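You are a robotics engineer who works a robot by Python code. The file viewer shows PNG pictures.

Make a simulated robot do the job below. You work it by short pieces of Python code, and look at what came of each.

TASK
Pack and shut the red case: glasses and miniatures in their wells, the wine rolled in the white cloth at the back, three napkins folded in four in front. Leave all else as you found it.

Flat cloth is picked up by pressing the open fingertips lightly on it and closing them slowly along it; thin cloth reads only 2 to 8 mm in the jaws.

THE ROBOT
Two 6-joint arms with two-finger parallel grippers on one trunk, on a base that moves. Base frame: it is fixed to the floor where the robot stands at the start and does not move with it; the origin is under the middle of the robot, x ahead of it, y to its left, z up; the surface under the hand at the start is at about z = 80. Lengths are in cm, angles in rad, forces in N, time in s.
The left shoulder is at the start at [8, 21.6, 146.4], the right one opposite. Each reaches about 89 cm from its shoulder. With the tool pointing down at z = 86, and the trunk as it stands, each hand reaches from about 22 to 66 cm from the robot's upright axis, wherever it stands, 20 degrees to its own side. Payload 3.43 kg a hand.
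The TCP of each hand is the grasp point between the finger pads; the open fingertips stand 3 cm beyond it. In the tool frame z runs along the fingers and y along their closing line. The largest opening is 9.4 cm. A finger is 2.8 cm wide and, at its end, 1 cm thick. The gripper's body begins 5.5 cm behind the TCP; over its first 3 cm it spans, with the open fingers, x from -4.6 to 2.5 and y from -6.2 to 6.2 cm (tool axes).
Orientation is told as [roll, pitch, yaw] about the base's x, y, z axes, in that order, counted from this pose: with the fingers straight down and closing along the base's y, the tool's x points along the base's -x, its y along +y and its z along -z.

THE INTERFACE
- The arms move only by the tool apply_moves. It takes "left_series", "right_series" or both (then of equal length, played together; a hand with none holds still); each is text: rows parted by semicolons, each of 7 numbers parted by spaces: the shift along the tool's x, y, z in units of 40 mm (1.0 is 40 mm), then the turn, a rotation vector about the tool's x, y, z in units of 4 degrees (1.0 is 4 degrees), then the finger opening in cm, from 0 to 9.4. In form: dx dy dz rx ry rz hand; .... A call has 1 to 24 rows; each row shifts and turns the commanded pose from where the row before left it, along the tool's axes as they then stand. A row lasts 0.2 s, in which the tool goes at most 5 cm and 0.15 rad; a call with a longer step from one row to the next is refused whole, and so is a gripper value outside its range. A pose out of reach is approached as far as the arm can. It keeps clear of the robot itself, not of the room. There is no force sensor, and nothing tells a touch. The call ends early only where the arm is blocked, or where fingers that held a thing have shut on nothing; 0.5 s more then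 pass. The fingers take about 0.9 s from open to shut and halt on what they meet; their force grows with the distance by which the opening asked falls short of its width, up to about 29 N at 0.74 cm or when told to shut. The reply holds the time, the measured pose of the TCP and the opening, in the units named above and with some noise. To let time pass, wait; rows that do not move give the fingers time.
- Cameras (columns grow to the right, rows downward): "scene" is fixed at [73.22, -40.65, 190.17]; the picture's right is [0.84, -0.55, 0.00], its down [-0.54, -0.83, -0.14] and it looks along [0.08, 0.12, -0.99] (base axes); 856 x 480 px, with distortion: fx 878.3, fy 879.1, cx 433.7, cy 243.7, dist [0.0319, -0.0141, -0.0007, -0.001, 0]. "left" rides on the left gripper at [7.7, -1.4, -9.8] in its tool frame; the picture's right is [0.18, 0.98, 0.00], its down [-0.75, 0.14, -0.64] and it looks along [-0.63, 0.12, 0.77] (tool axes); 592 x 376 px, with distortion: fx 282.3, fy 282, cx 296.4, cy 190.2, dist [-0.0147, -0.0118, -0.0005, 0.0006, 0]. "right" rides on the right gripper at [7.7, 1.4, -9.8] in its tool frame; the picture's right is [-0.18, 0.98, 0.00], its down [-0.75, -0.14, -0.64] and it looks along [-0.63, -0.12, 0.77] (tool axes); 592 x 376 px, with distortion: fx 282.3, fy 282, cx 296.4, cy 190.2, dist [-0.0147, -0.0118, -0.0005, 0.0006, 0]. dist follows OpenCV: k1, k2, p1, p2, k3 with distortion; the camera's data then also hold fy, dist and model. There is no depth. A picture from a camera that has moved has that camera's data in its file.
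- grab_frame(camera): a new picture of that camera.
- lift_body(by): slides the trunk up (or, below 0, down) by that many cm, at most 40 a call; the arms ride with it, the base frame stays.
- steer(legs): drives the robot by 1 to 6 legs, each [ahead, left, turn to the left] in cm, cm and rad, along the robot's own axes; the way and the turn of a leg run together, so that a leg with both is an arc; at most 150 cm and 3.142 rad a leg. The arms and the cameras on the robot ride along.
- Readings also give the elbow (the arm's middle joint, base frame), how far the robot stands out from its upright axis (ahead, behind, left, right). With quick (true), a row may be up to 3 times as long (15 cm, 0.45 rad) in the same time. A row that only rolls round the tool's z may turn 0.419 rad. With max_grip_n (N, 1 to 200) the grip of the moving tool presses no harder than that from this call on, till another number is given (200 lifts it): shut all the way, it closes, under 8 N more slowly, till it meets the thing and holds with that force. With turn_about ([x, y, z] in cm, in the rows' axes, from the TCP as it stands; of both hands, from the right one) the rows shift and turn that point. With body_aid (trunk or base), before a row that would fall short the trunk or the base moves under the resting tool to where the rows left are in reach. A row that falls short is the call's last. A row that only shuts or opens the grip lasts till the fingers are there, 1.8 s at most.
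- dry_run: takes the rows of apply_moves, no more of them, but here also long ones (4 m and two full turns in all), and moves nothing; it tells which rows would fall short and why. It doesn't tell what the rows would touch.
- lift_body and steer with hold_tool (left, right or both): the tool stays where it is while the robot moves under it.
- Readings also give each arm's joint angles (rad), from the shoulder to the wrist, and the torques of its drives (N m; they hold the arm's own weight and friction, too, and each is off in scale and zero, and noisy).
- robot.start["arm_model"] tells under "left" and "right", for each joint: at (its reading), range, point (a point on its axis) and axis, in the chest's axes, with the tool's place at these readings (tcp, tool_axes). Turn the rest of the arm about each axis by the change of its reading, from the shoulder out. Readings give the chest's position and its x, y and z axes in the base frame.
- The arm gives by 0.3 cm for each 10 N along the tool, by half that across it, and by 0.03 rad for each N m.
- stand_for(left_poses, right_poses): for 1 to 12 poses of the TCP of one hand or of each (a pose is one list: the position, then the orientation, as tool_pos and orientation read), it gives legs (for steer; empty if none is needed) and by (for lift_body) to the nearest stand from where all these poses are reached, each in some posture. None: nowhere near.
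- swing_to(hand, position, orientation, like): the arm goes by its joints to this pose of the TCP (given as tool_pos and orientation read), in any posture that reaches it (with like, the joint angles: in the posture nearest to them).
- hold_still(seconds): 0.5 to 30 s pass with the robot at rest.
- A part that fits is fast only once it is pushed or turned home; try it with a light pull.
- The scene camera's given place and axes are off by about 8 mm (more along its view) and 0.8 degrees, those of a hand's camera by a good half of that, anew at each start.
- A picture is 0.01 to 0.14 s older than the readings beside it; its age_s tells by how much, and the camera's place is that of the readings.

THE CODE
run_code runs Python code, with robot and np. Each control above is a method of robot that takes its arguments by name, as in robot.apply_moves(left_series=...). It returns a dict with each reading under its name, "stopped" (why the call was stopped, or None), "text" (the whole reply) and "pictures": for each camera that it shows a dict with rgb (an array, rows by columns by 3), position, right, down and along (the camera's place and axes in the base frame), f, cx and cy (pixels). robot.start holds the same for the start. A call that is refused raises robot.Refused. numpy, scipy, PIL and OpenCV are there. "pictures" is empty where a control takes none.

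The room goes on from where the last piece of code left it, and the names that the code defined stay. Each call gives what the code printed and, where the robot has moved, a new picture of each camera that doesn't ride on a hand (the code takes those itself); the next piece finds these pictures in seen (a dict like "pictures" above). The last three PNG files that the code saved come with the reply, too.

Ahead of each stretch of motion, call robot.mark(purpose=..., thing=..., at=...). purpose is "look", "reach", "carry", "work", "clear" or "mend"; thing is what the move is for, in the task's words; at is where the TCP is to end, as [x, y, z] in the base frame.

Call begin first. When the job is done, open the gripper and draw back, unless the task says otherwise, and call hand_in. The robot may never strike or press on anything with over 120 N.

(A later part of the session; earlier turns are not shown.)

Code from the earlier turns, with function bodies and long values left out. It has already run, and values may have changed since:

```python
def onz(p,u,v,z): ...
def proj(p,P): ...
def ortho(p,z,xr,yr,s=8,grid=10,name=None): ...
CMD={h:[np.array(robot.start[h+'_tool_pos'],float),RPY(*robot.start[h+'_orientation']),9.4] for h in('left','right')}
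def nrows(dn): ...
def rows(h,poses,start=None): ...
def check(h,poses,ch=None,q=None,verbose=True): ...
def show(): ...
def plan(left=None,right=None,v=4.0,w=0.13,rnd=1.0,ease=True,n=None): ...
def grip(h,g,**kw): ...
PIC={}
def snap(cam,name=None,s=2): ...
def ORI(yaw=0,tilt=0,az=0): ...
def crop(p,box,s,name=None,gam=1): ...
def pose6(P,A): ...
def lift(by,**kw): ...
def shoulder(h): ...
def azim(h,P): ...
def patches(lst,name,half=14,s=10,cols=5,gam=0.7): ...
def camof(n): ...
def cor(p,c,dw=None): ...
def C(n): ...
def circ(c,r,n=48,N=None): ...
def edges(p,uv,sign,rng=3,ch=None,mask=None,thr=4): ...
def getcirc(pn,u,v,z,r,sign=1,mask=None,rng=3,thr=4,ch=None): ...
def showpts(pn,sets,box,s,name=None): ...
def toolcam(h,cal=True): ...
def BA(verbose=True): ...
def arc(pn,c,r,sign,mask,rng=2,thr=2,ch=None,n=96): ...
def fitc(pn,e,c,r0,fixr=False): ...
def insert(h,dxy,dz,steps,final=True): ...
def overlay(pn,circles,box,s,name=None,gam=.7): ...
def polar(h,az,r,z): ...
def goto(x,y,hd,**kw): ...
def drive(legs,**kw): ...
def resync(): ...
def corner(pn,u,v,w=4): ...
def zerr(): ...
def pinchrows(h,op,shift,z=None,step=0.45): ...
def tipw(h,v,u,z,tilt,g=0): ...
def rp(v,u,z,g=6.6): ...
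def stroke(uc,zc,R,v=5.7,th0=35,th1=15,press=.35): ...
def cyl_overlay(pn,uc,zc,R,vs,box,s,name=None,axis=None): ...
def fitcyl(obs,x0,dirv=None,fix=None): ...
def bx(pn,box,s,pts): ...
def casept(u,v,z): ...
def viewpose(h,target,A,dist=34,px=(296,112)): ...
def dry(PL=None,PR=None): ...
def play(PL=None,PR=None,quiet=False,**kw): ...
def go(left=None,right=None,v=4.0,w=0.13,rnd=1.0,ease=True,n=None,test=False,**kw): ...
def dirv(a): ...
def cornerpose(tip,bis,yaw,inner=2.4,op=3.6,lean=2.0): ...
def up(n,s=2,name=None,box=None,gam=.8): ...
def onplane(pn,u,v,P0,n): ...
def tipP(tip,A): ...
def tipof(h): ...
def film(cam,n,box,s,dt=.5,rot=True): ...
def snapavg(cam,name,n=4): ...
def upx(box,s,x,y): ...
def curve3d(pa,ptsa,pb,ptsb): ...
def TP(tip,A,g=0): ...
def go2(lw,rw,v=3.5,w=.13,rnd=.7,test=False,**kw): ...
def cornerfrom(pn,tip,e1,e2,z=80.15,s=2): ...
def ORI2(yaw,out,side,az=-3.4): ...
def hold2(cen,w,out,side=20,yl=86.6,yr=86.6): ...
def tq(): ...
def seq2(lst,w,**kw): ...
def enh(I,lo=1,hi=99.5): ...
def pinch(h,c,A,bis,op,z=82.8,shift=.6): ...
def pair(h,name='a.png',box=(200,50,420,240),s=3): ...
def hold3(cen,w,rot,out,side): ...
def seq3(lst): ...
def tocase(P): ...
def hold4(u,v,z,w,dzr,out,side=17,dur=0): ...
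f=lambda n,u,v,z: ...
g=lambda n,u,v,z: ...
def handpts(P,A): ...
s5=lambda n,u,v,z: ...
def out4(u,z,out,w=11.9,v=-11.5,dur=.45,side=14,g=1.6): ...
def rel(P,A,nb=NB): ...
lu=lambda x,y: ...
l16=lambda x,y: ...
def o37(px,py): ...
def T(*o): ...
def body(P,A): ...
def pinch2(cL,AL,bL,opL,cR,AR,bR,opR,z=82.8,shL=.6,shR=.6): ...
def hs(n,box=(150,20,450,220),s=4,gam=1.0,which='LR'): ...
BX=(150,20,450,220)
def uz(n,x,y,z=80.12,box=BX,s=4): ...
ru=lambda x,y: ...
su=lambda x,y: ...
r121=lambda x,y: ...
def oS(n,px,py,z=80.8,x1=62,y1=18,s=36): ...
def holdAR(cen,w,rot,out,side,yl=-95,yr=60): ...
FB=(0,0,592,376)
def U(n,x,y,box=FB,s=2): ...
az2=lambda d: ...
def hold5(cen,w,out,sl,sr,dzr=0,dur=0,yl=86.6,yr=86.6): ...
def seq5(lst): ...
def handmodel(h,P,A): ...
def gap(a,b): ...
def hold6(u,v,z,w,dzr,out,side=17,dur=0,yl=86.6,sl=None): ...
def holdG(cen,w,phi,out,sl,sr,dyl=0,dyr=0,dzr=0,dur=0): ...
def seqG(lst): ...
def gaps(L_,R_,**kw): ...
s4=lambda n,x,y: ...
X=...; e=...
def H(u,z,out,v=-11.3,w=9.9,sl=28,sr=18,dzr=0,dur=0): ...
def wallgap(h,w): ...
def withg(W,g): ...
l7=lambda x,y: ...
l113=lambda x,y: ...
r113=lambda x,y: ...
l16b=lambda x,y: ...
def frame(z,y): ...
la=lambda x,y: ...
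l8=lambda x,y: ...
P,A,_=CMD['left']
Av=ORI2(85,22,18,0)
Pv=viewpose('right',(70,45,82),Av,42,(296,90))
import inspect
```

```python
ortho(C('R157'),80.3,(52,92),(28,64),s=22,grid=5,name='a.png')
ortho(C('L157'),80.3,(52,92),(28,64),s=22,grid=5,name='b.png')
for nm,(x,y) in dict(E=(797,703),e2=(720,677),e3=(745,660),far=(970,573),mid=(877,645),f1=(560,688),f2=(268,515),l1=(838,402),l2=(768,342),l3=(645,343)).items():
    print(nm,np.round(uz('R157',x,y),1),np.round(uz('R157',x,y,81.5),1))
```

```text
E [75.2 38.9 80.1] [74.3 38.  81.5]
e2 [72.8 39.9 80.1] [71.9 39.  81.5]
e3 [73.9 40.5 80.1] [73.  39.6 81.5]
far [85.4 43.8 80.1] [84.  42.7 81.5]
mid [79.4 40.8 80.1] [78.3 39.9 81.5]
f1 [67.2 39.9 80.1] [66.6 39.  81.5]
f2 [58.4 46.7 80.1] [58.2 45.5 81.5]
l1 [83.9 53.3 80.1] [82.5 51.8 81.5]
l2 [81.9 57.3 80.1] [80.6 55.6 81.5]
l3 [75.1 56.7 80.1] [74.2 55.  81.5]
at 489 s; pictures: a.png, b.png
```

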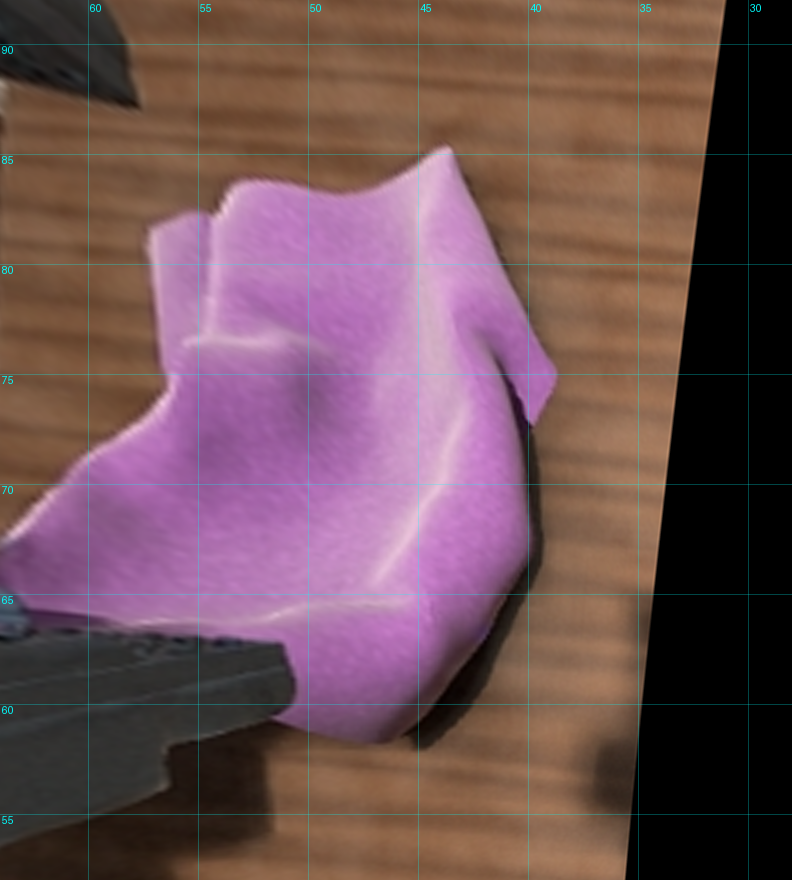

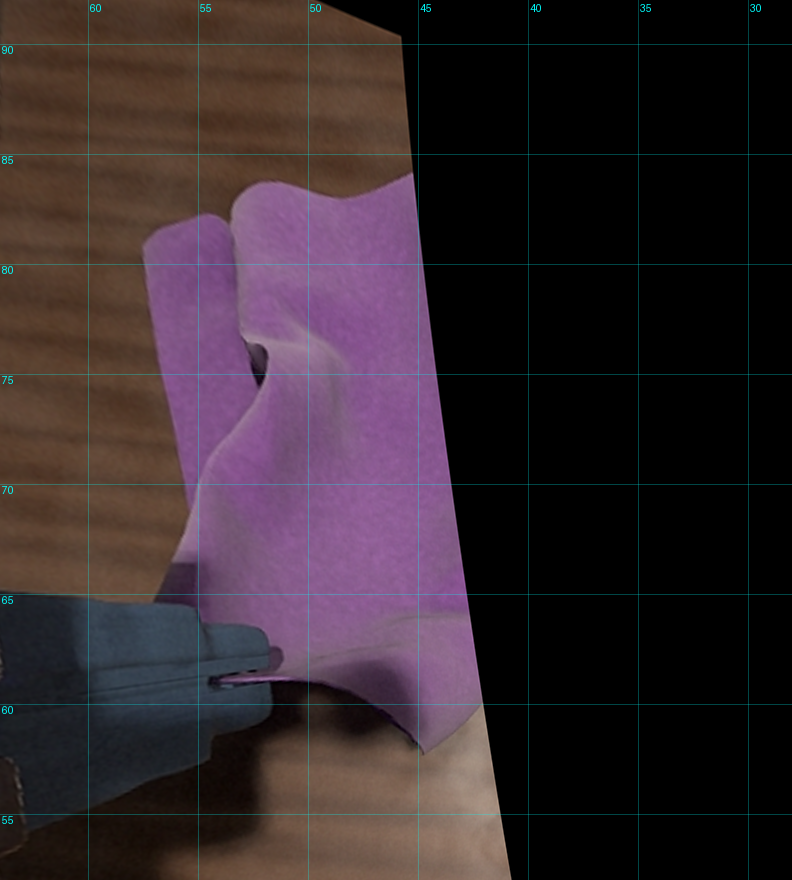

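```python
LW=[TP((53,48.5,91),ORI2(88,6,-5,0)),TP((46,48,91),ORI2(88,0,-5,0)),TP((41,47.5,91),ORI2(88,-5,-5,0))]
RW=[TP((61,31,102),ORI2(84,19,16,0),5.5),TP((62,34,98),ORI2(82,13,13,0),5.0),TP((62,39,93),ORI2(80,8,10,0),4.4)]
print(gaps(LW,RW))
go2(LW,RW,v=2.5,test=True)
```

```text
[8.5, 7.1, 5.3, 5.2, 6.6, 7.5, 7.8]
10 rows; tip distance [21.6 22.7] left hand would fall short: row 8, 10 (row 8: joint 5 at its end (1 is at the shoulder); short by 1.5 cm and 0.035 rad; the last pose is in reach with the trunk moved by 5.0 cm; with body_aid the robot looks for a place from which the rows are in reach)
at 489 s; pictures: scene
```

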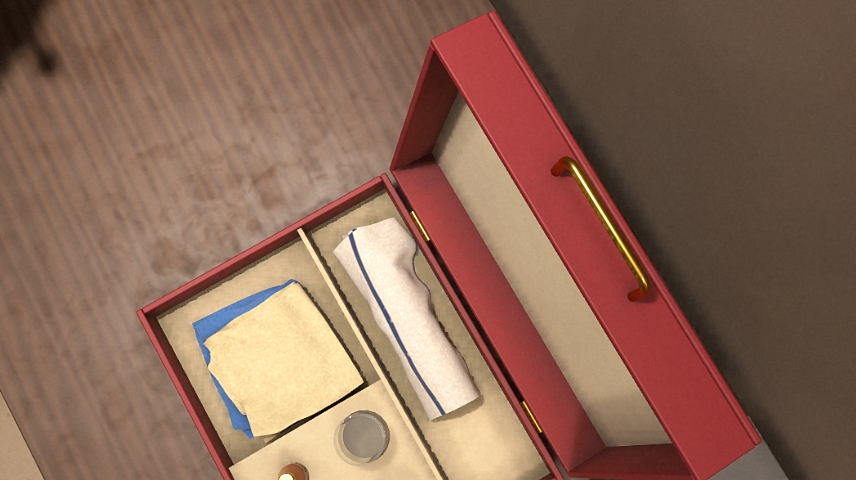

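```python
for z,o in [(91,4),(91,8),(89,0),(89,4)]:
    LW=[TP((53,48.5,91),ORI2(88,10,-5,0)),TP((46,48,(91+z)/2),ORI2(88,(o+8)/2,-5,0)),TP((41,47.5,z),ORI2(88,o,-5,0))]
    print(z,o,gaps(LW,RW)); go2(LW,RW,v=2.5,test=True)
```

```text
91 4 [8.5, 7.1, 5.7, 6.4, 8.5, 8.8, 9.4]
10 rows; tip distance [21.6 22.7] every row is in reach
91 8 [8.5, 7.1, 5.7, 6.7, 9.2, 9.4, 10.0]
10 rows; tip distance [21.6 22.7] every row is in reach
89 0 [8.5, 7.1, 5.6, 6.2, 7.9, 8.4, 8.8]
10 rows; tip distance [21.6 23. ] every row is in reach
89 4 [8.5, 7.1, 5.7, 6.6, 8.6, 9.0, 9.6]
10 rows; tip distance [21.6 23. ] every row is in reach
at 489 s; pictures: scene
```

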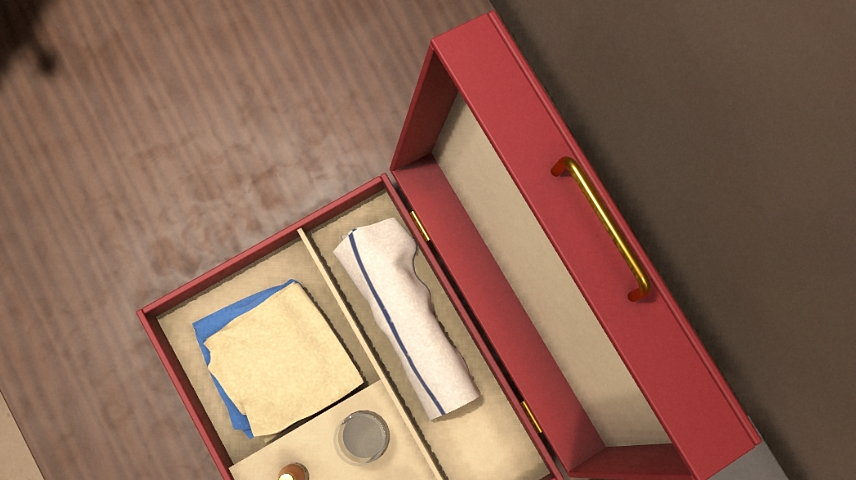

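```python
LW=[TP((53,48.5,91),ORI2(88,10,-5,0)),TP((46,48,91),ORI2(88,6,-5,0)),TP((41,47.5,91),ORI2(88,4,-5,0))]
RW=[TP((61,31,102),ORI2(84,19,16,0),5.5),TP((62,35,99),ORI2(82,13,12,0),5.0),TP((62,40,95),ORI2(80,8,7,0),4.4)]
robot.mark(purpose='reach',thing='purple napkin: draw it nearer, right hand to its far corner',at=[62,40,98])
go2(LW,RW,v=2.5)
hs(158,box=FB,s=2)
```

```text
10 rows; tip distance [21.6 22.7] every row is in reach
left [40.68 47.79 93.95] [-4.4  4.7 87.7] g 0.18 err [-0.11  0.03 -0.03] 0.005 q [-0.365, -0.415, 0.0, 2.398, 0.056, -1.883, 1.925]
right [61.55 39.73 97.85] [-6.7 -8.5 80.9] g 4.36 err [-0.04  0.1  -0.1 ] 0.005 q [-0.567, 0.318, 0.0, 1.742, 0.033, -1.873, -0.829]
t 491.5 base [13.03, 34.95, -0.001] chest [13.05, 35.01, 139.65] stopped None
at 492 s; pictures: scene, a.png, b.png
```

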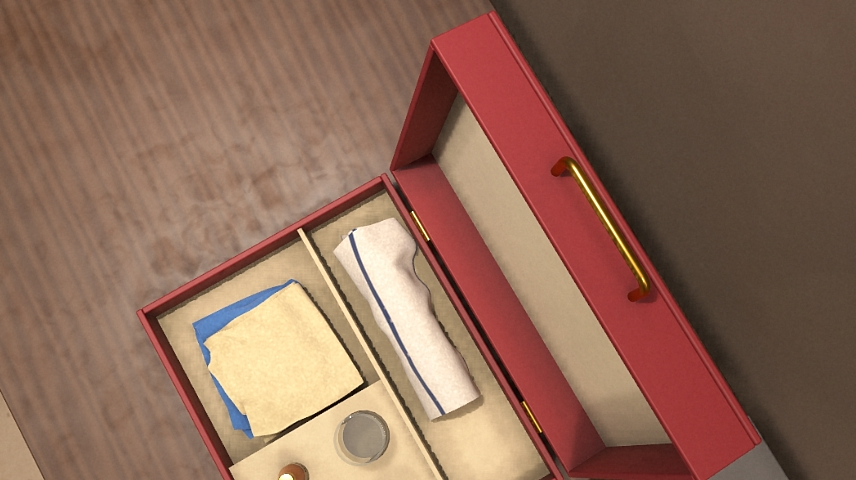

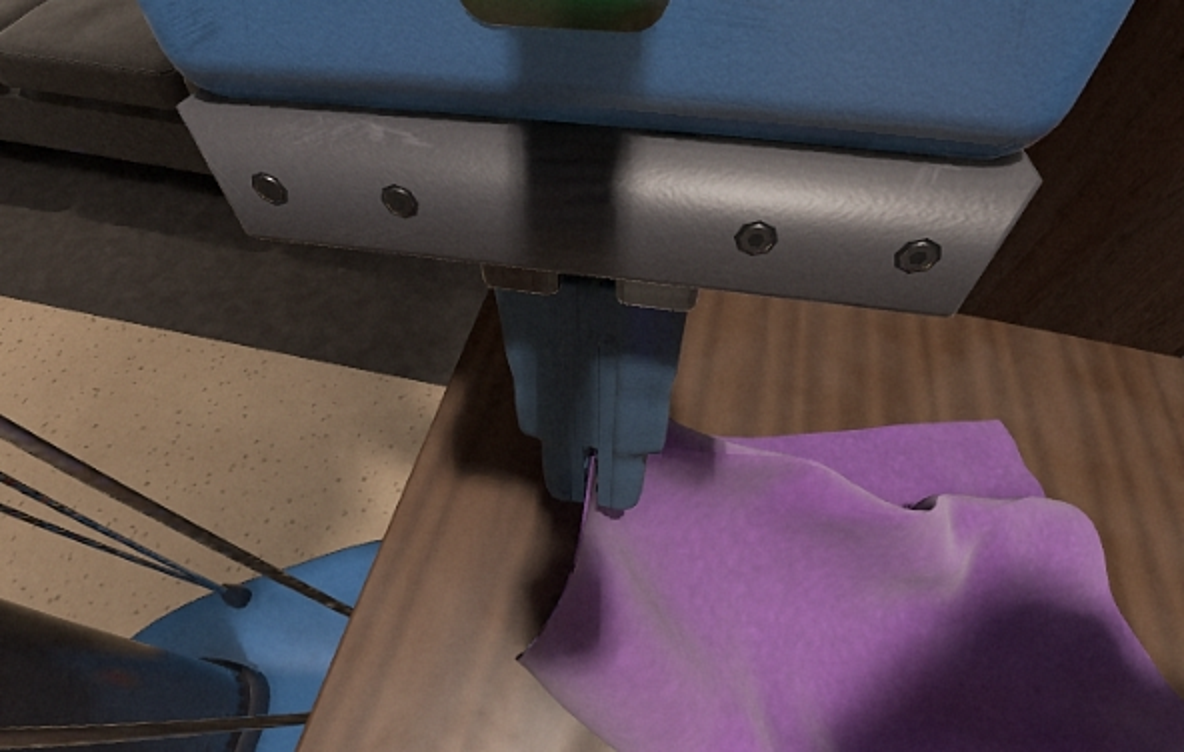

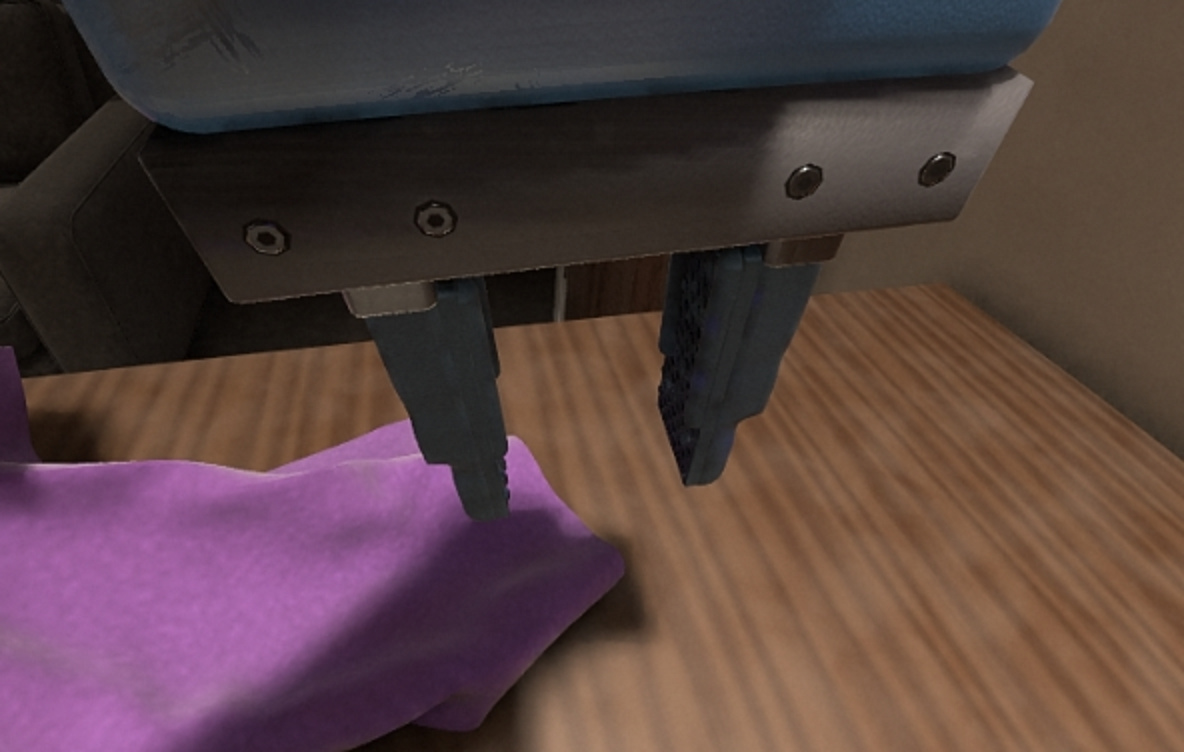

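```python
snapavg('right','R158',6); snapavg('left','L158',6)
def rot(n,box,s,name,gam=0.7):
    from PIL import Image
    im=PIC[n]['rgb'][::-1,::-1]
    x0,y0,x1,y1=box
    a=im[y0:y1,x0:x1].astype(float)/255
    Image.fromarray((np.clip(a**gam,0,1)*255).astype(np.uint8)).resize(((x1-x0)*s,(y1-y0)*s),Image.BICUBIC).save(name)
rot('R158',(160,195,340,376),6,'a.png',0.65)
rot('L158',(330,190,592,376),5,'b.png',0.65)
ortho(C('R158'),80.3,(40,76),(30,64),s=24,grid=5,name='c.png')
```

```text
at 492 s; pictures: a.png, b.png, c.png
```

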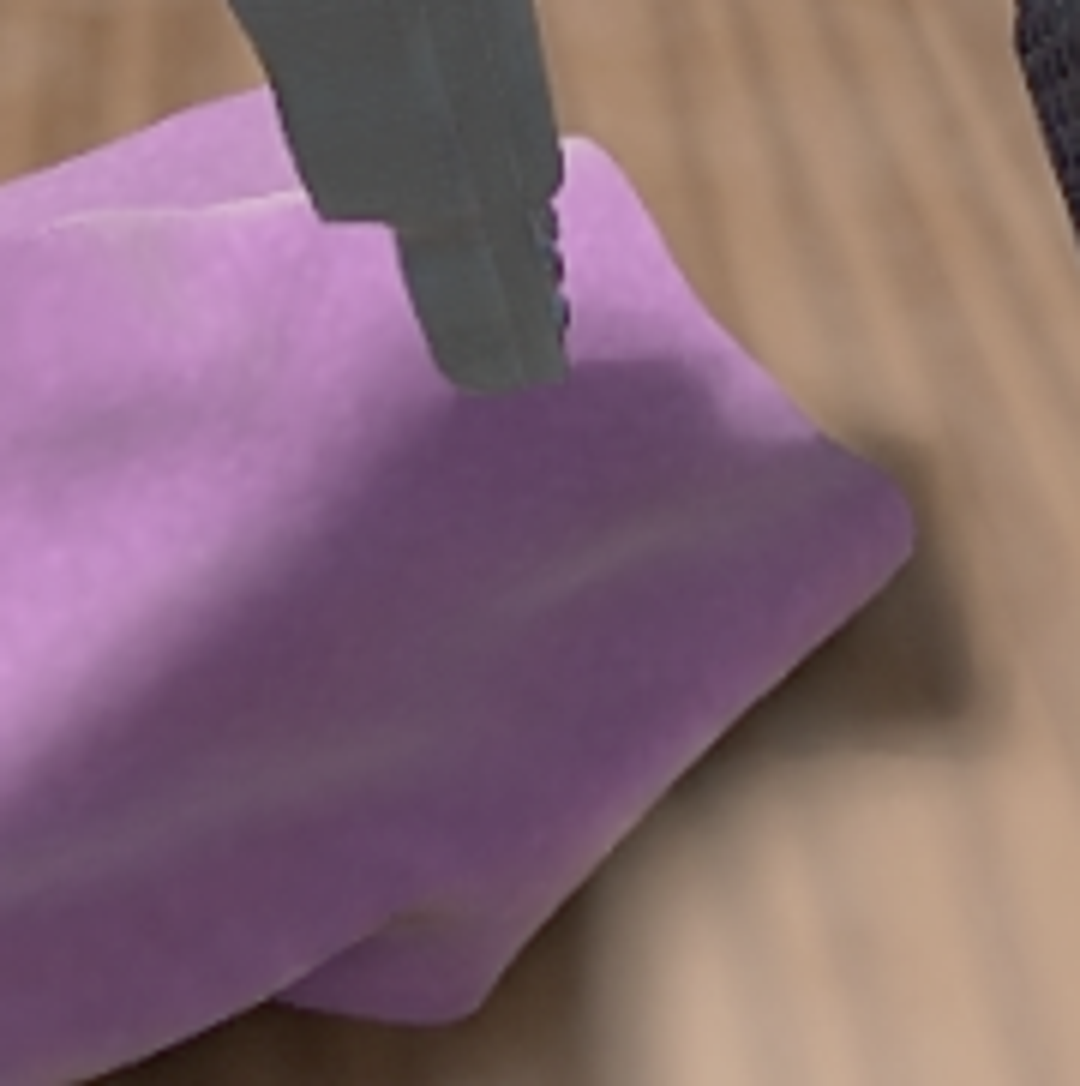

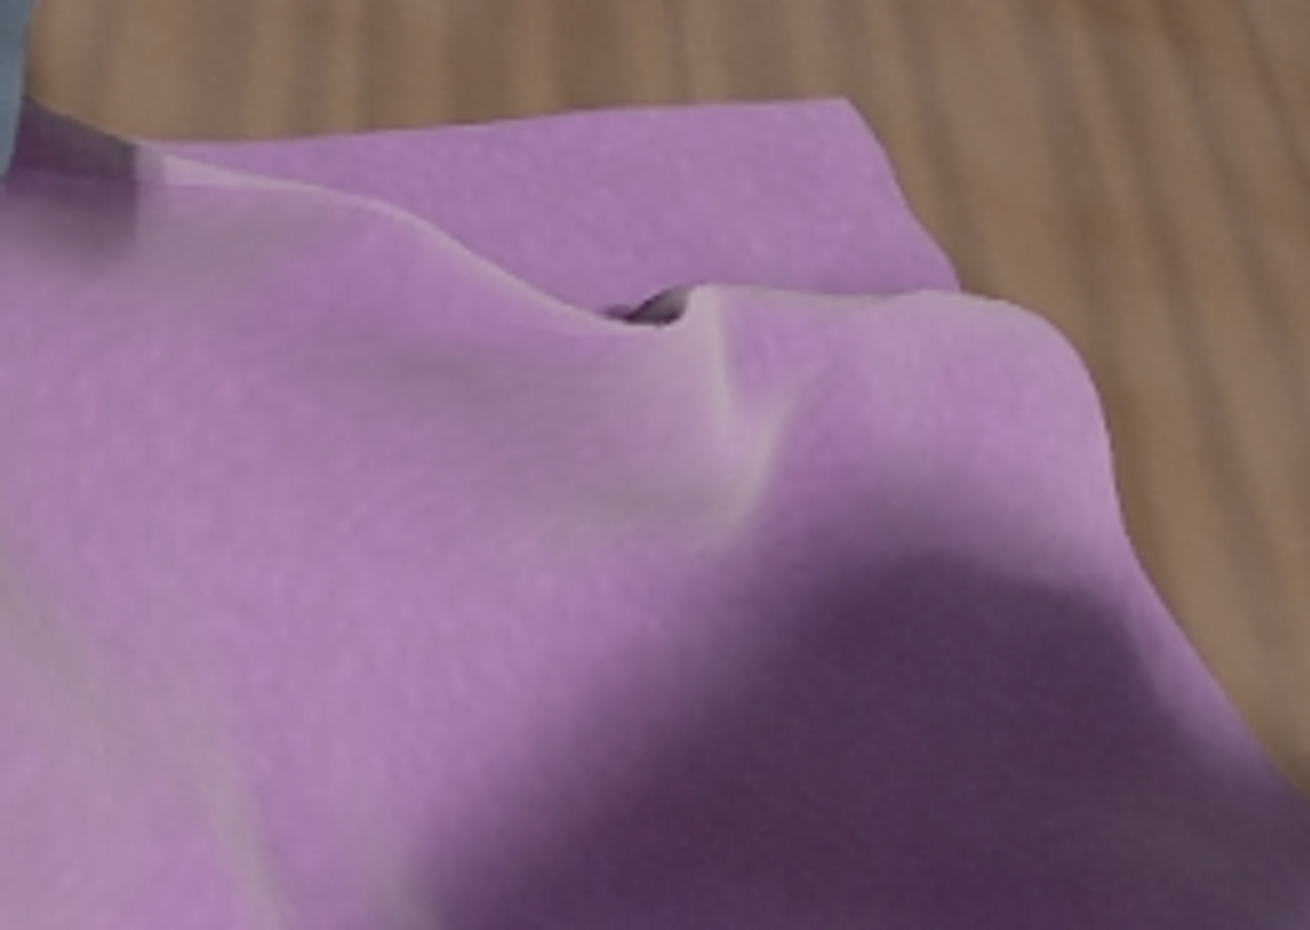

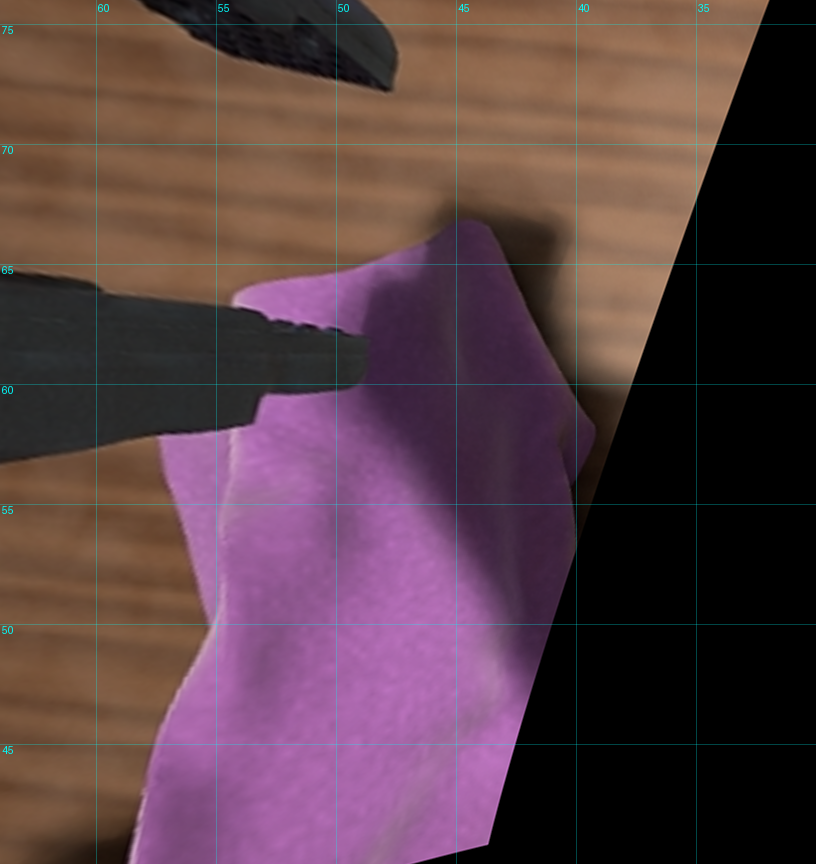

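```python
rot('R158',(0,140,150,260),8,'a.png',0.6)
ortho(C('L158'),80.15,(40,76),(36,68),s=24,grid=5,name='b.png')
print(list(PIC)[-14:])
for nm,(x,y) in dict(Q=(848,99),h1=(590,110),h2=(200,143),f1=(880,150),f2=(912,215),f3=(955,280),u1=(900,297),u2=(710,287)).items():
    print(nm,np.round(uz('L158',x,y,80.12,box=(330,190,592,376),s=5),1))
```

```text
['L152', 'R152', 'L153', 'R153', 'L154', 'R154', 'L155', 'R155', 'R156', 'L156', 'L157', 'R157', 'L158', 'R158']
Q [13.6 87.7 80.1]
h1 [ 5.6 85.1 80.1]
h2 [-5.9 80.7 80.1]
f1 [15.9 84.7 80.1]
f2 [18.4 81.1 80.1]
f3 [21.  78.  80.1]
u1 [19.7 76.8 80.1]
u2 [14.2 76.1 80.1]
at 492 s; pictures: a.png, b.png
```

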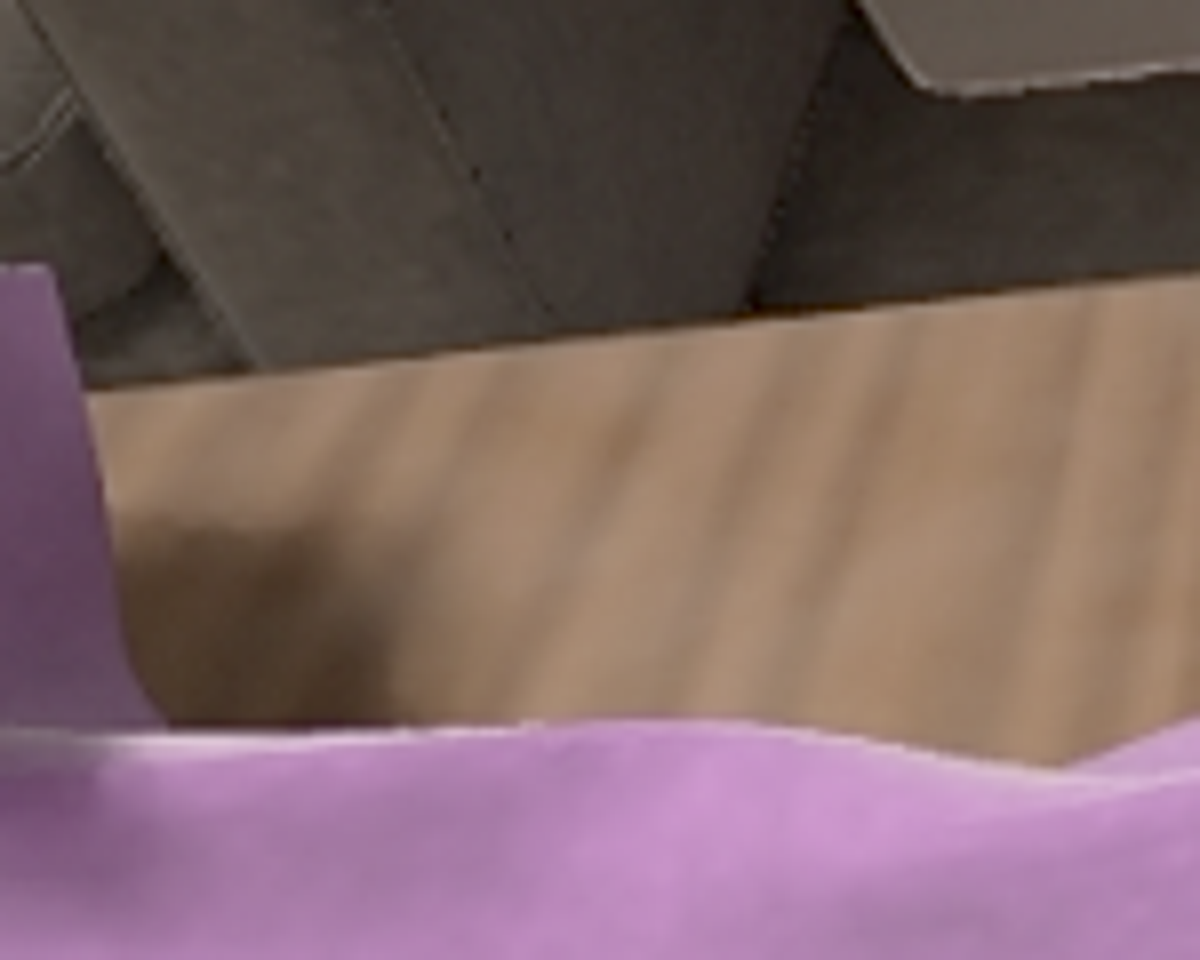

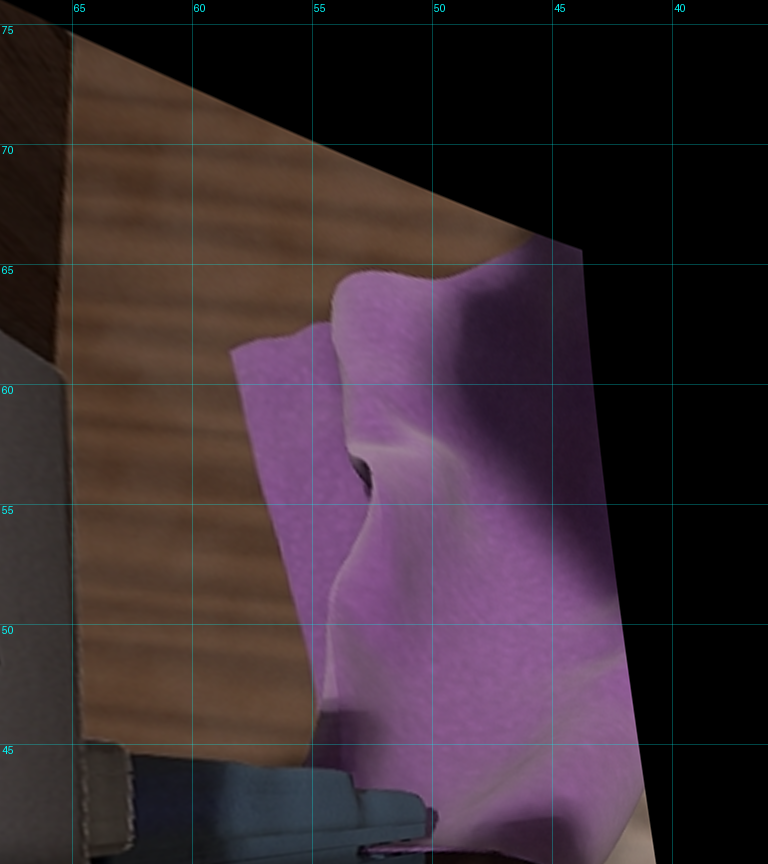

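```python
def rp(n,box,s,x,y):
    X=box[0]+(x+.5)/s-.5; Y=box[1]+(y+.5)/s-.5
    return (C(n),591-X,375-Y)
bL=(330,190,592,376)
for nm,(x,y) in dict(Q=(848,99),h1=(590,110),h2=(200,143),f1=(880,150),f2=(912,215),f3=(955,280),u1=(900,297),u2=(710,287)).items():
    print(nm,np.round(onz(*rp('L158',bL,5,x,y),80.12),1))
bR=(0,140,150,260)
for nm,(x,y) in dict(M=(50,264),m1=(100,450),m2=(125,660),m3=(165,720)).items():
    o=rp('R158',bR,8,x,y)
    print(nm,[np.round(onz(*o,z),1).tolist() for z in (81,83,85,87,89,91,93)])
print('left tip',tipof('left'))
o=(C('R157'),)+upx(BX,4,425,207)
print([np.round(onz(*o,z)-np.array([19,1.5,0]),1).tolist() for z in (85,87,89,91,93)])
print(np.round(proj(C('R158'),tipof('left'))))
```

```text
Q [61.5 58.4 80.1]
h1 [55.8 57.2 80.1]
h2 [47.7 55.  80.1]
f1 [61.8 57.3 80.1]
f2 [62.1 55.8 80.1]
f3 [62.6 54.5 80.1]
u1 [61.3 53.9 80.1]
u2 [57.5 53.5 80.1]
M [[34.2, 70.0, 81.0], [36.0, 66.9, 83.0], [37.9, 63.8, 85.0], [39.7, 60.7, 87.0], [41.6, 57.6, 89.0], [43.4, 54.6, 91.0], [45.3, 51.5, 93.0]]
m1 [[36.4, 64.8, 81.0], [38.1, 62.1, 83.0], [39.7, 59.4, 85.0], [41.4, 56.8, 87.0], [43.1, 54.1, 89.0], [44.8, 51.4, 91.0], [46.4, 48.8, 93.0]]
m2 [[38.0, 60.0, 81.0], [39.6, 57.7, 83.0], [41.1, 55.4, 85.0], [42.7, 53.1, 87.0], [44.2, 50.8, 89.0], [45.8, 48.5, 91.0], [47.3, 46.2, 93.0]]
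m3 [[38.9, 58.6, 81.0], [40.4, 56.5, 83.0], [41.8, 54.3, 85.0], [43.3, 52.1, 87.0], [44.8, 49.9, 89.0], [46.3, 47.7, 91.0], [47.7, 45.5, 93.0]]
left tip [40.9008417  47.53601622 90.96893959]
[[45.0, 57.2, 85.0], [44.2, 54.2, 87.0], [43.4, 51.2, 89.0], [42.7, 48.1, 91.0], [41.9, 45.1, 93.0]]
[[666. 126.]]
at 492 s; pictures: none, as the robot has not moved
```

```python
for x,y in [(490,290),(445,385),(380,545),(310,720)]: print(np.round(onz(*U('L158',x,y),80.0),1))
LW=[TP((41.5,44,89.5),ORI(98,6,10),0),TP((41.5,40,85.5),ORI(110,12,25),0),TP((40.3,37,81.3),ORI(118,16,30),0)]
print(np.round(LW[-1][1],2))
RW=[TP((62,34,96),ORI2(85,10,8,0),4.4),TP((60,28,97),ORI2(92,10,10,0),4.4),TP((57,24,98),ORI2(100,10,14,0),4.4)]
print(gaps(LW,RW)); go2(LW,RW,v=2.2,test=True)
```

```text
[33.2 62.2 80. ]
[32.5 55.4 80. ]
[32.2 47.  80. ]
[31.9 40.4 80. ]
[[ 0.47 -0.85  0.24]
 [-0.88 -0.45  0.14]
 [-0.01 -0.28 -0.96]]
[9.1, 9.2, 9.4, 8.6, 8.4, 9.5, 10.4]
10 rows; tip distance [22.8 27. ] left hand would fall short: row 10 (row 10: joint 6 at its end (1 is at the shoulder); short by 0.8 cm and 0.017 rad; another posture of the arm reaches the last pose; with body_aid the robot looks for a place from which the rows are in reach)
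at 492 s; pictures: scene
```

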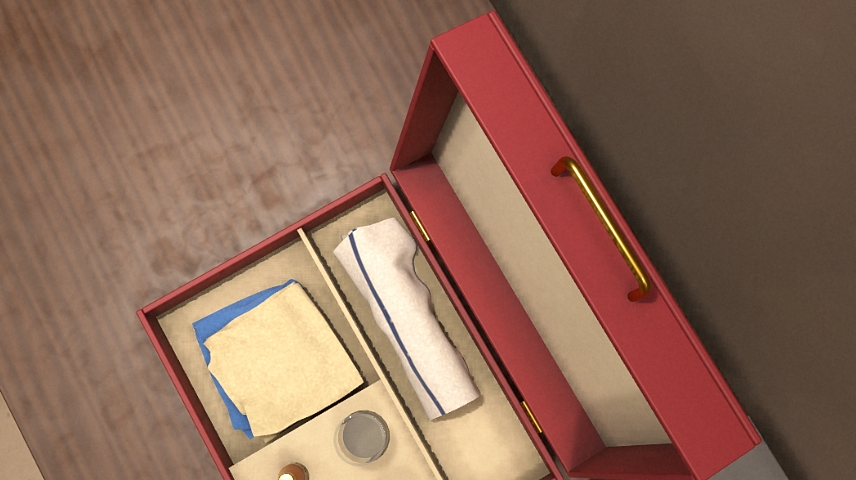

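```python
LW=[TP((41.5,44,89.5),ORI(96,6,10),0),TP((41.5,40,85.5),ORI(105,12,25),0),TP((40.3,37,81.3),ORI(110,16,30),0)]
RW=[TP((62,38,95.5),ORI2(85,8,7,0),4.4),TP((61,35,96),ORI2(92,8,8,0),4.4),TP((59,33,96),ORI2(100,8,9,0),4.4)]
print(gaps(LW,RW))
if go2(LW,RW,v=2.2,test=True):
    robot.mark(purpose='work',thing='purple napkin: lay the held end flat to free two corners',at=[39.6,36.6,84.2])
    go2(LW,RW,v=2.2)
    hs(159,box=FB,s=2,gam=0.8)
```

```text
[8.9, 8.6, 9.0, 9.3, 9.9, 10.3]
9 rows; tip distance [22.2 24.1] every row is in reach
9 rows; tip distance [22.2 24.1] every row is in reach
left [39.58 36.63 84.15] [-15.6  -2.6 110.2] g 0.18 err [-0.    0.04 -0.03] 0.005 q [-1.026, -0.255, 0.0, 1.95, -0.278, -1.682, 2.916]
right [58.58 32.63 98.82] [ -9.6  -7.3 101. ] g 4.36 err [-0.01  0.1  -0.11] 0.005 q [-0.438, 0.168, 0.0, 1.984, 0.087, -1.957, -1.278]
t 494.6 base [13.03, 34.95, -0.001] chest [13.07, 35.02, 139.65] stopped None
at 495 s; pictures: scene, a.png, b.png
```

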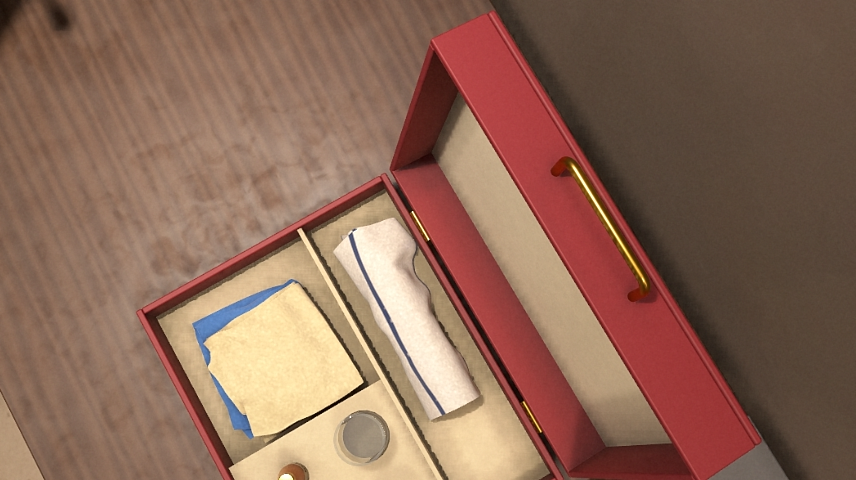

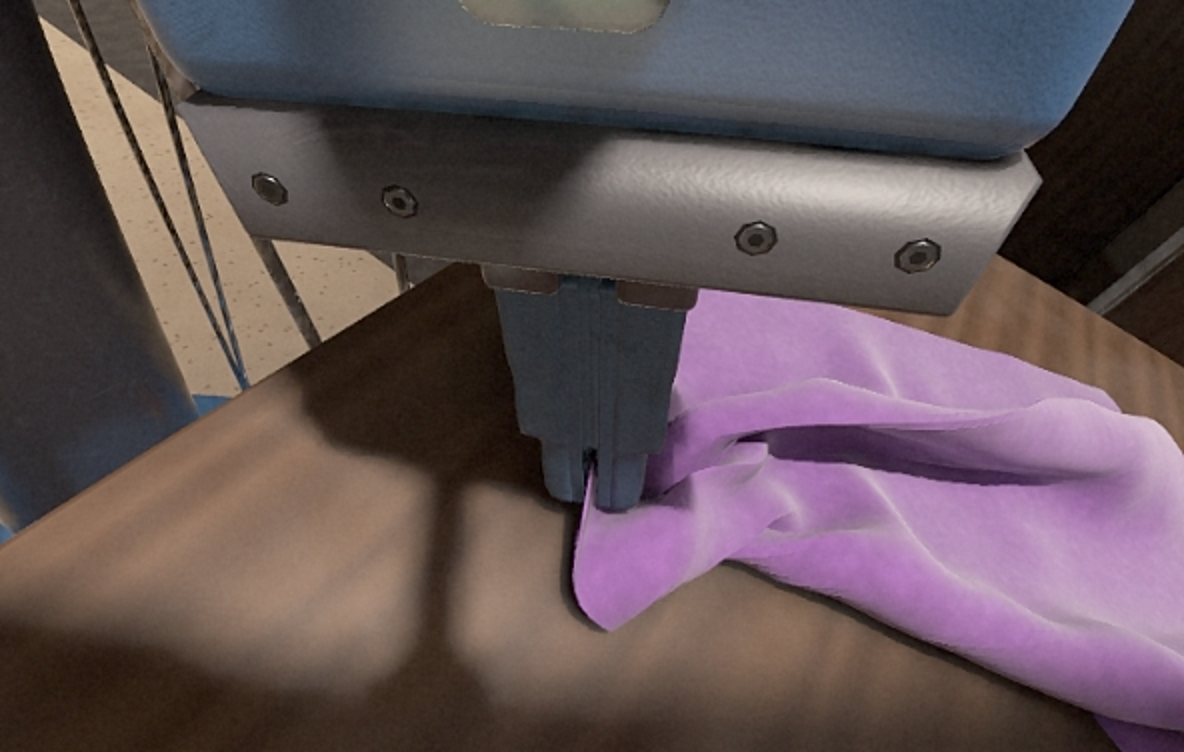

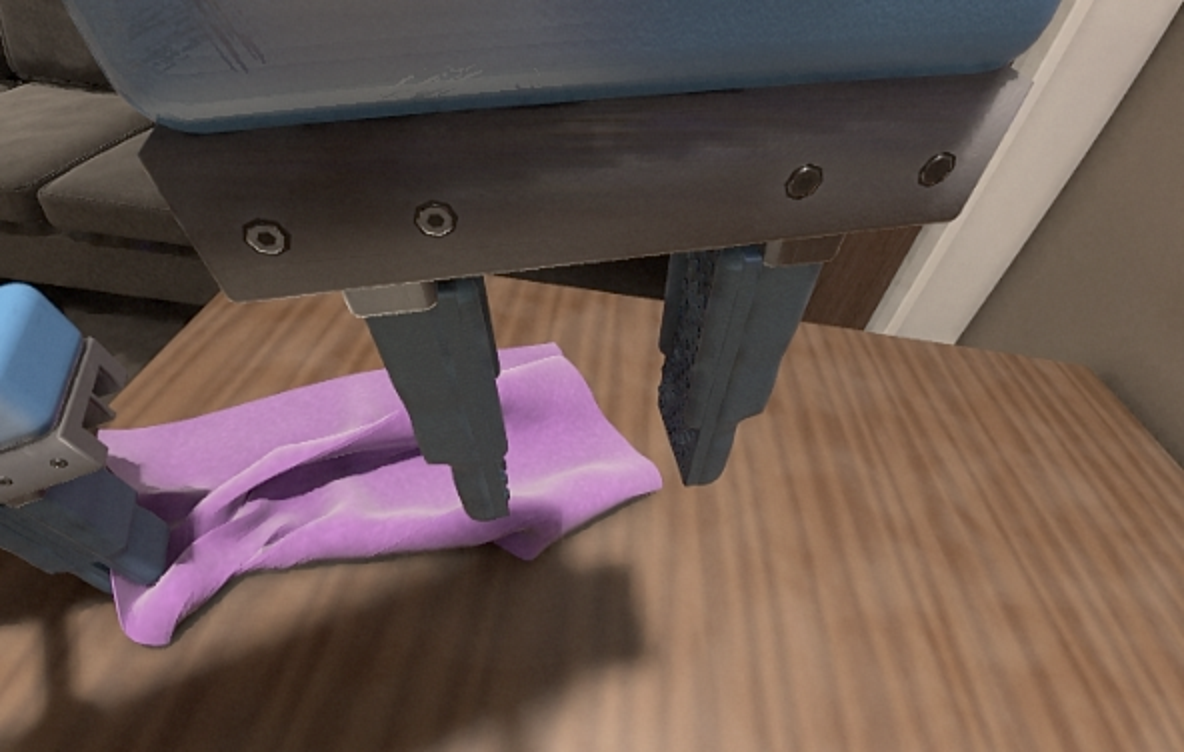

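```python
ortho(C('R159'),80.15,(28,70),(28,66),s=21,grid=5,name='a.png')
ortho(C('L159'),80.15,(28,70),(28,66),s=21,grid=5,name='b.png')
for x,y in [(555,343),(385,370),(250,402),(150,428),(100,430)]: print(np.round(onz(*U('R159',x,y),80.15),1))
```

```text
[58.9 57.5 80.2]
[47.3 52.6 80.2]
[40.2 48.5 80.2]
[35.7 45.7 80.2]
[33.2 45.3 80.2]
at 495 s; pictures: a.png, b.png
```

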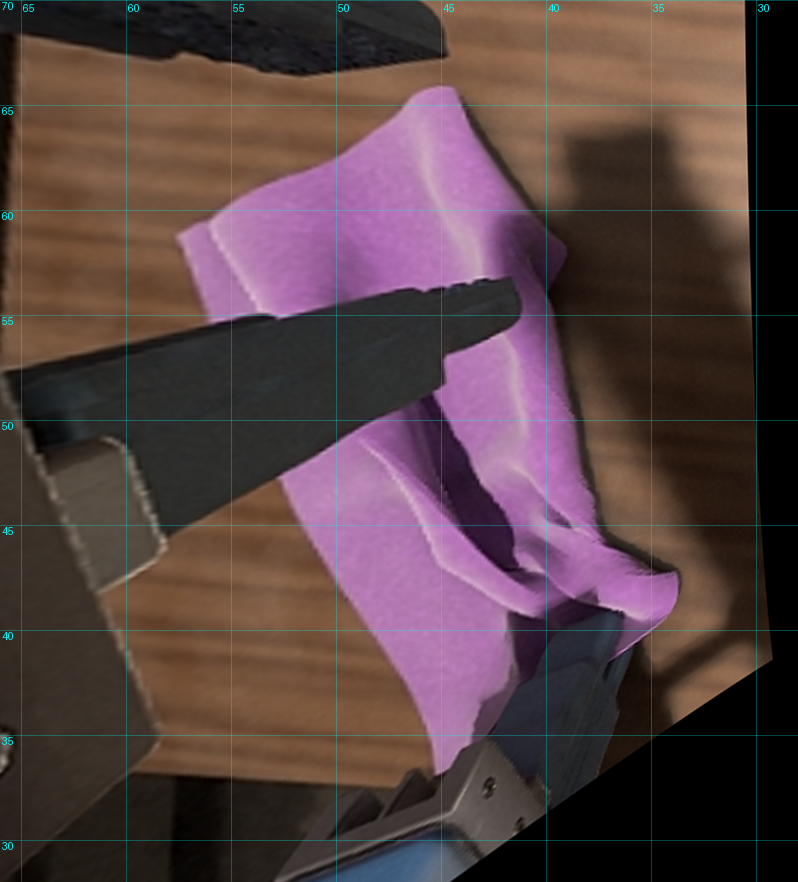

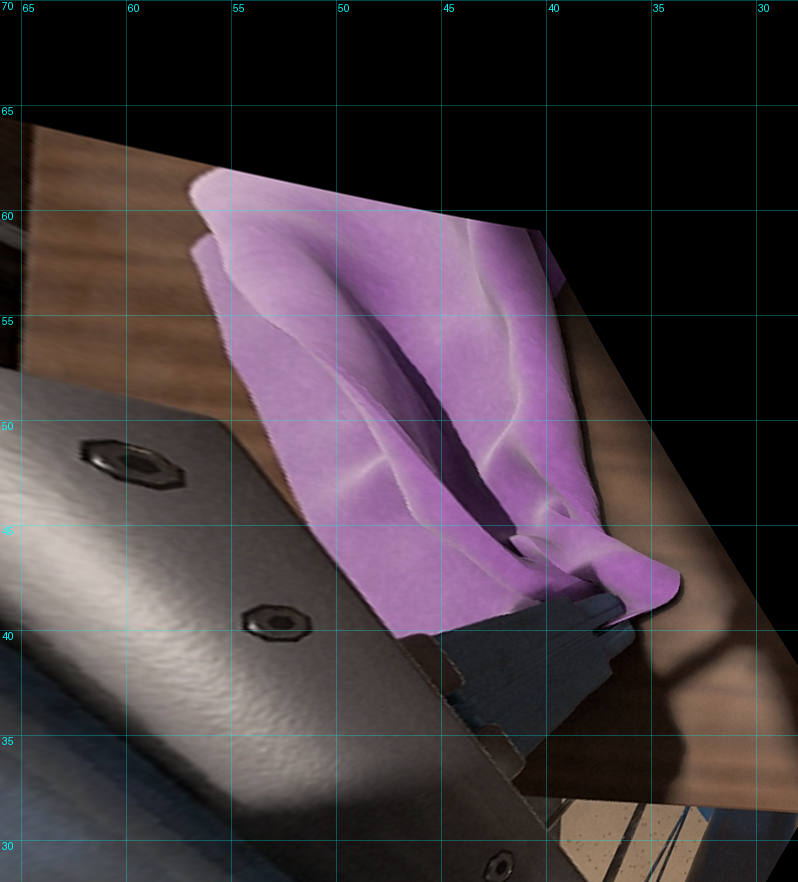

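```python
X,e=T(U('L159',1150,420),U('R159',568,358)); print('pleat tip',np.round(X,1),e)
X,e=T(U('L159',1097,388),U('R159',555,343)); print('Q',np.round(X,1),e)
A0=ORI(110,16,30)
LW=[TP((39.3,36.6,85.5),A0,2.6),TP((41,41,92),ORI(85,12,20),3.4),TP((48,51,94),ORI(35,6,0),4.2),TP((54,56,92),ORI(-5,3,0),4.2),TP((56.8,57,89),ORI(-25,2,-25),4.2)]
RW=[TP((59,32,96),ORI2(99,8,9,0),4.4),TP((58,28,96),ORI2(96,8,9,0),4.4),TP((51,26,95),ORI2(90,8,8,0),4.2),TP((42,32,92),ORI2(82,6,6,0),4.2),TP((38,39,89),ORI2(78,2,5,0),4.2)]
print(gaps(LW,RW)); go2(LW,RW,v=3.5,test=True)
P,A=cornerpose(np.array([34.5,44.3]),-15,75,2.9,4.2,2); P[2]=82.75
go(right=RW+[(P,A,4.2)],test=True)
```

```text
[59.8  55.54 80.6 ] [0.15, 0.15]
Traceback (most recent call last):
  File "code207", line 1, in <module>
    X,e=T(U('L159',1150,420),U('R159',568,358)); print('pleat tip',np.round(X,1),e)
    ^^^
ValueError: too many values to unpack (expected 2)
at 495 s; pictures: none, as the robot has not moved
```

```python
T(U('L159',1097,388),U('R159',555,343))
A0=ORI(110,16,30)
LW=[TP((39.3,36.6,85.5),A0,2.6),TP((41,41,92),ORI(85,12,20),3.4),TP((48,51,94),ORI(35,6,0),4.2),TP((54,56,92),ORI(-5,3,0),4.2),TP((56.8,57,89),ORI(-25,2,-25),4.2)]
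RW=[TP((59,32,96),ORI2(99,8,9,0),4.4),TP((58,28,96),ORI2(96,8,9,0),4.4),TP((51,26,95),ORI2(90,8,8,0),4.2),TP((42,32,92),ORI2(82,6,6,0),4.2),TP((38,39,89),ORI2(78,2,5,0),4.2)]
print(gaps(LW,RW)); go2(LW,RW,v=3.5,test=True)
P,A=cornerpose(np.array([34.5,44.3]),-15,75,2.9,4.2,2); P[2]=82.75
go(right=RW+[(P,A,4.2)],test=True)
```

```text
[58.91 58.77 79.19] [0.03, 0.03]
[9.8, 9.2, 8.3, 7.9, 8.3, 8.5, 8.1, 8.2, 8.8, 10.0, 11.5, 12.7, 12.9, 12.7, 12.7, 13.1, 13.7, 13.9, 13.4, 13.2, 13.1]
21 rows; tip distance [21.2 26.4] left hand would fall short: row 13 (row 13: joint 5 at its end (1 is at the shoulder); short by 1.5 cm and 0.122 rad; another posture of the arm reaches the last pose; with body_aid the robot looks for a place from which the rows are in reach)
12 rows: right hand would fall short: row 6, 7, 8, 9, 10, 11, 12 (row 6: the arm would meet the other arm; short by 1.5 cm and 0.017 rad; no clear posture reaches the last pose from here; it does with the base 0.0 cm ahead and 20.0 to the left; with body_aid the robot looks for a place from which the rows are in reach)
at 495 s; pictures: scene
```

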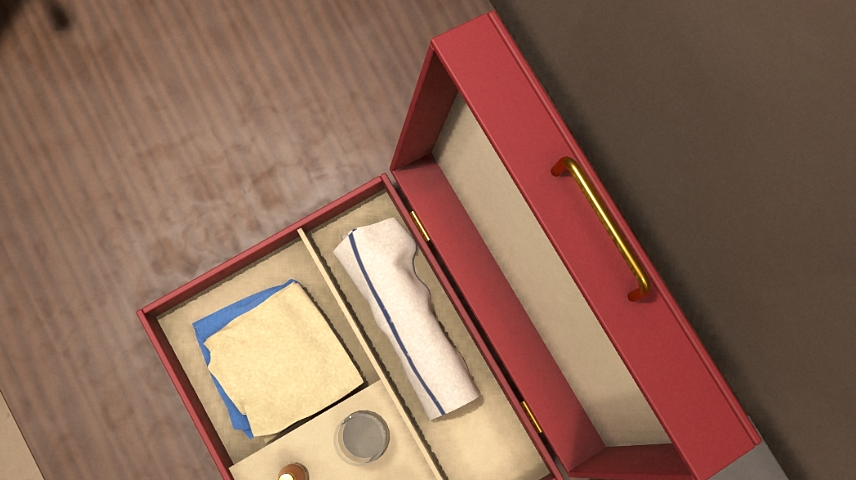

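```python
LW=[TP((39.3,36.6,85.5),A0,2.6),TP((41,41,90),ORI(85,12,10),3.4),TP((48,51,91.5),ORI(35,9,-5),4.2),TP((54,56,90.5),ORI(-5,6,-5),4.2),TP((56.8,57,88),ORI(-25,2,-25),4.2)]
print(gaps(LW,RW)); go2(LW,RW,v=3.5,test=True)
P,A=cornerpose(np.array([34.5,44.3]),-15,75,2.9,4.2,2); P[2]=82.75
go2(LW[1:]+[LW[-1]],RW[1:]+[(P,A,4.2)],v=5,w=.15,test=True)
```

```text
[9.8, 9.3, 8.7, 8.5, 8.8, 9.0, 8.7, 8.8, 9.4, 10.5, 11.9, 13.0, 13.1, 12.9, 13.0, 13.2, 13.7, 13.8, 13.4, 13.3, 13.1]
21 rows; tip distance [21.6 26.5] every row is in reach
19 rows; tip distance [21.6 26.4] right hand would fall short: row 18, 19 (row 18: the arm would meet the robot's body; short by 5.0 cm and 0.052 rad; no clear posture reaches the last pose from here; it does with the base 0.0 cm ahead and 20.0 to the left; with body_aid the robot looks for a place from which the rows are in reach)
at 495 s; pictures: scene
```

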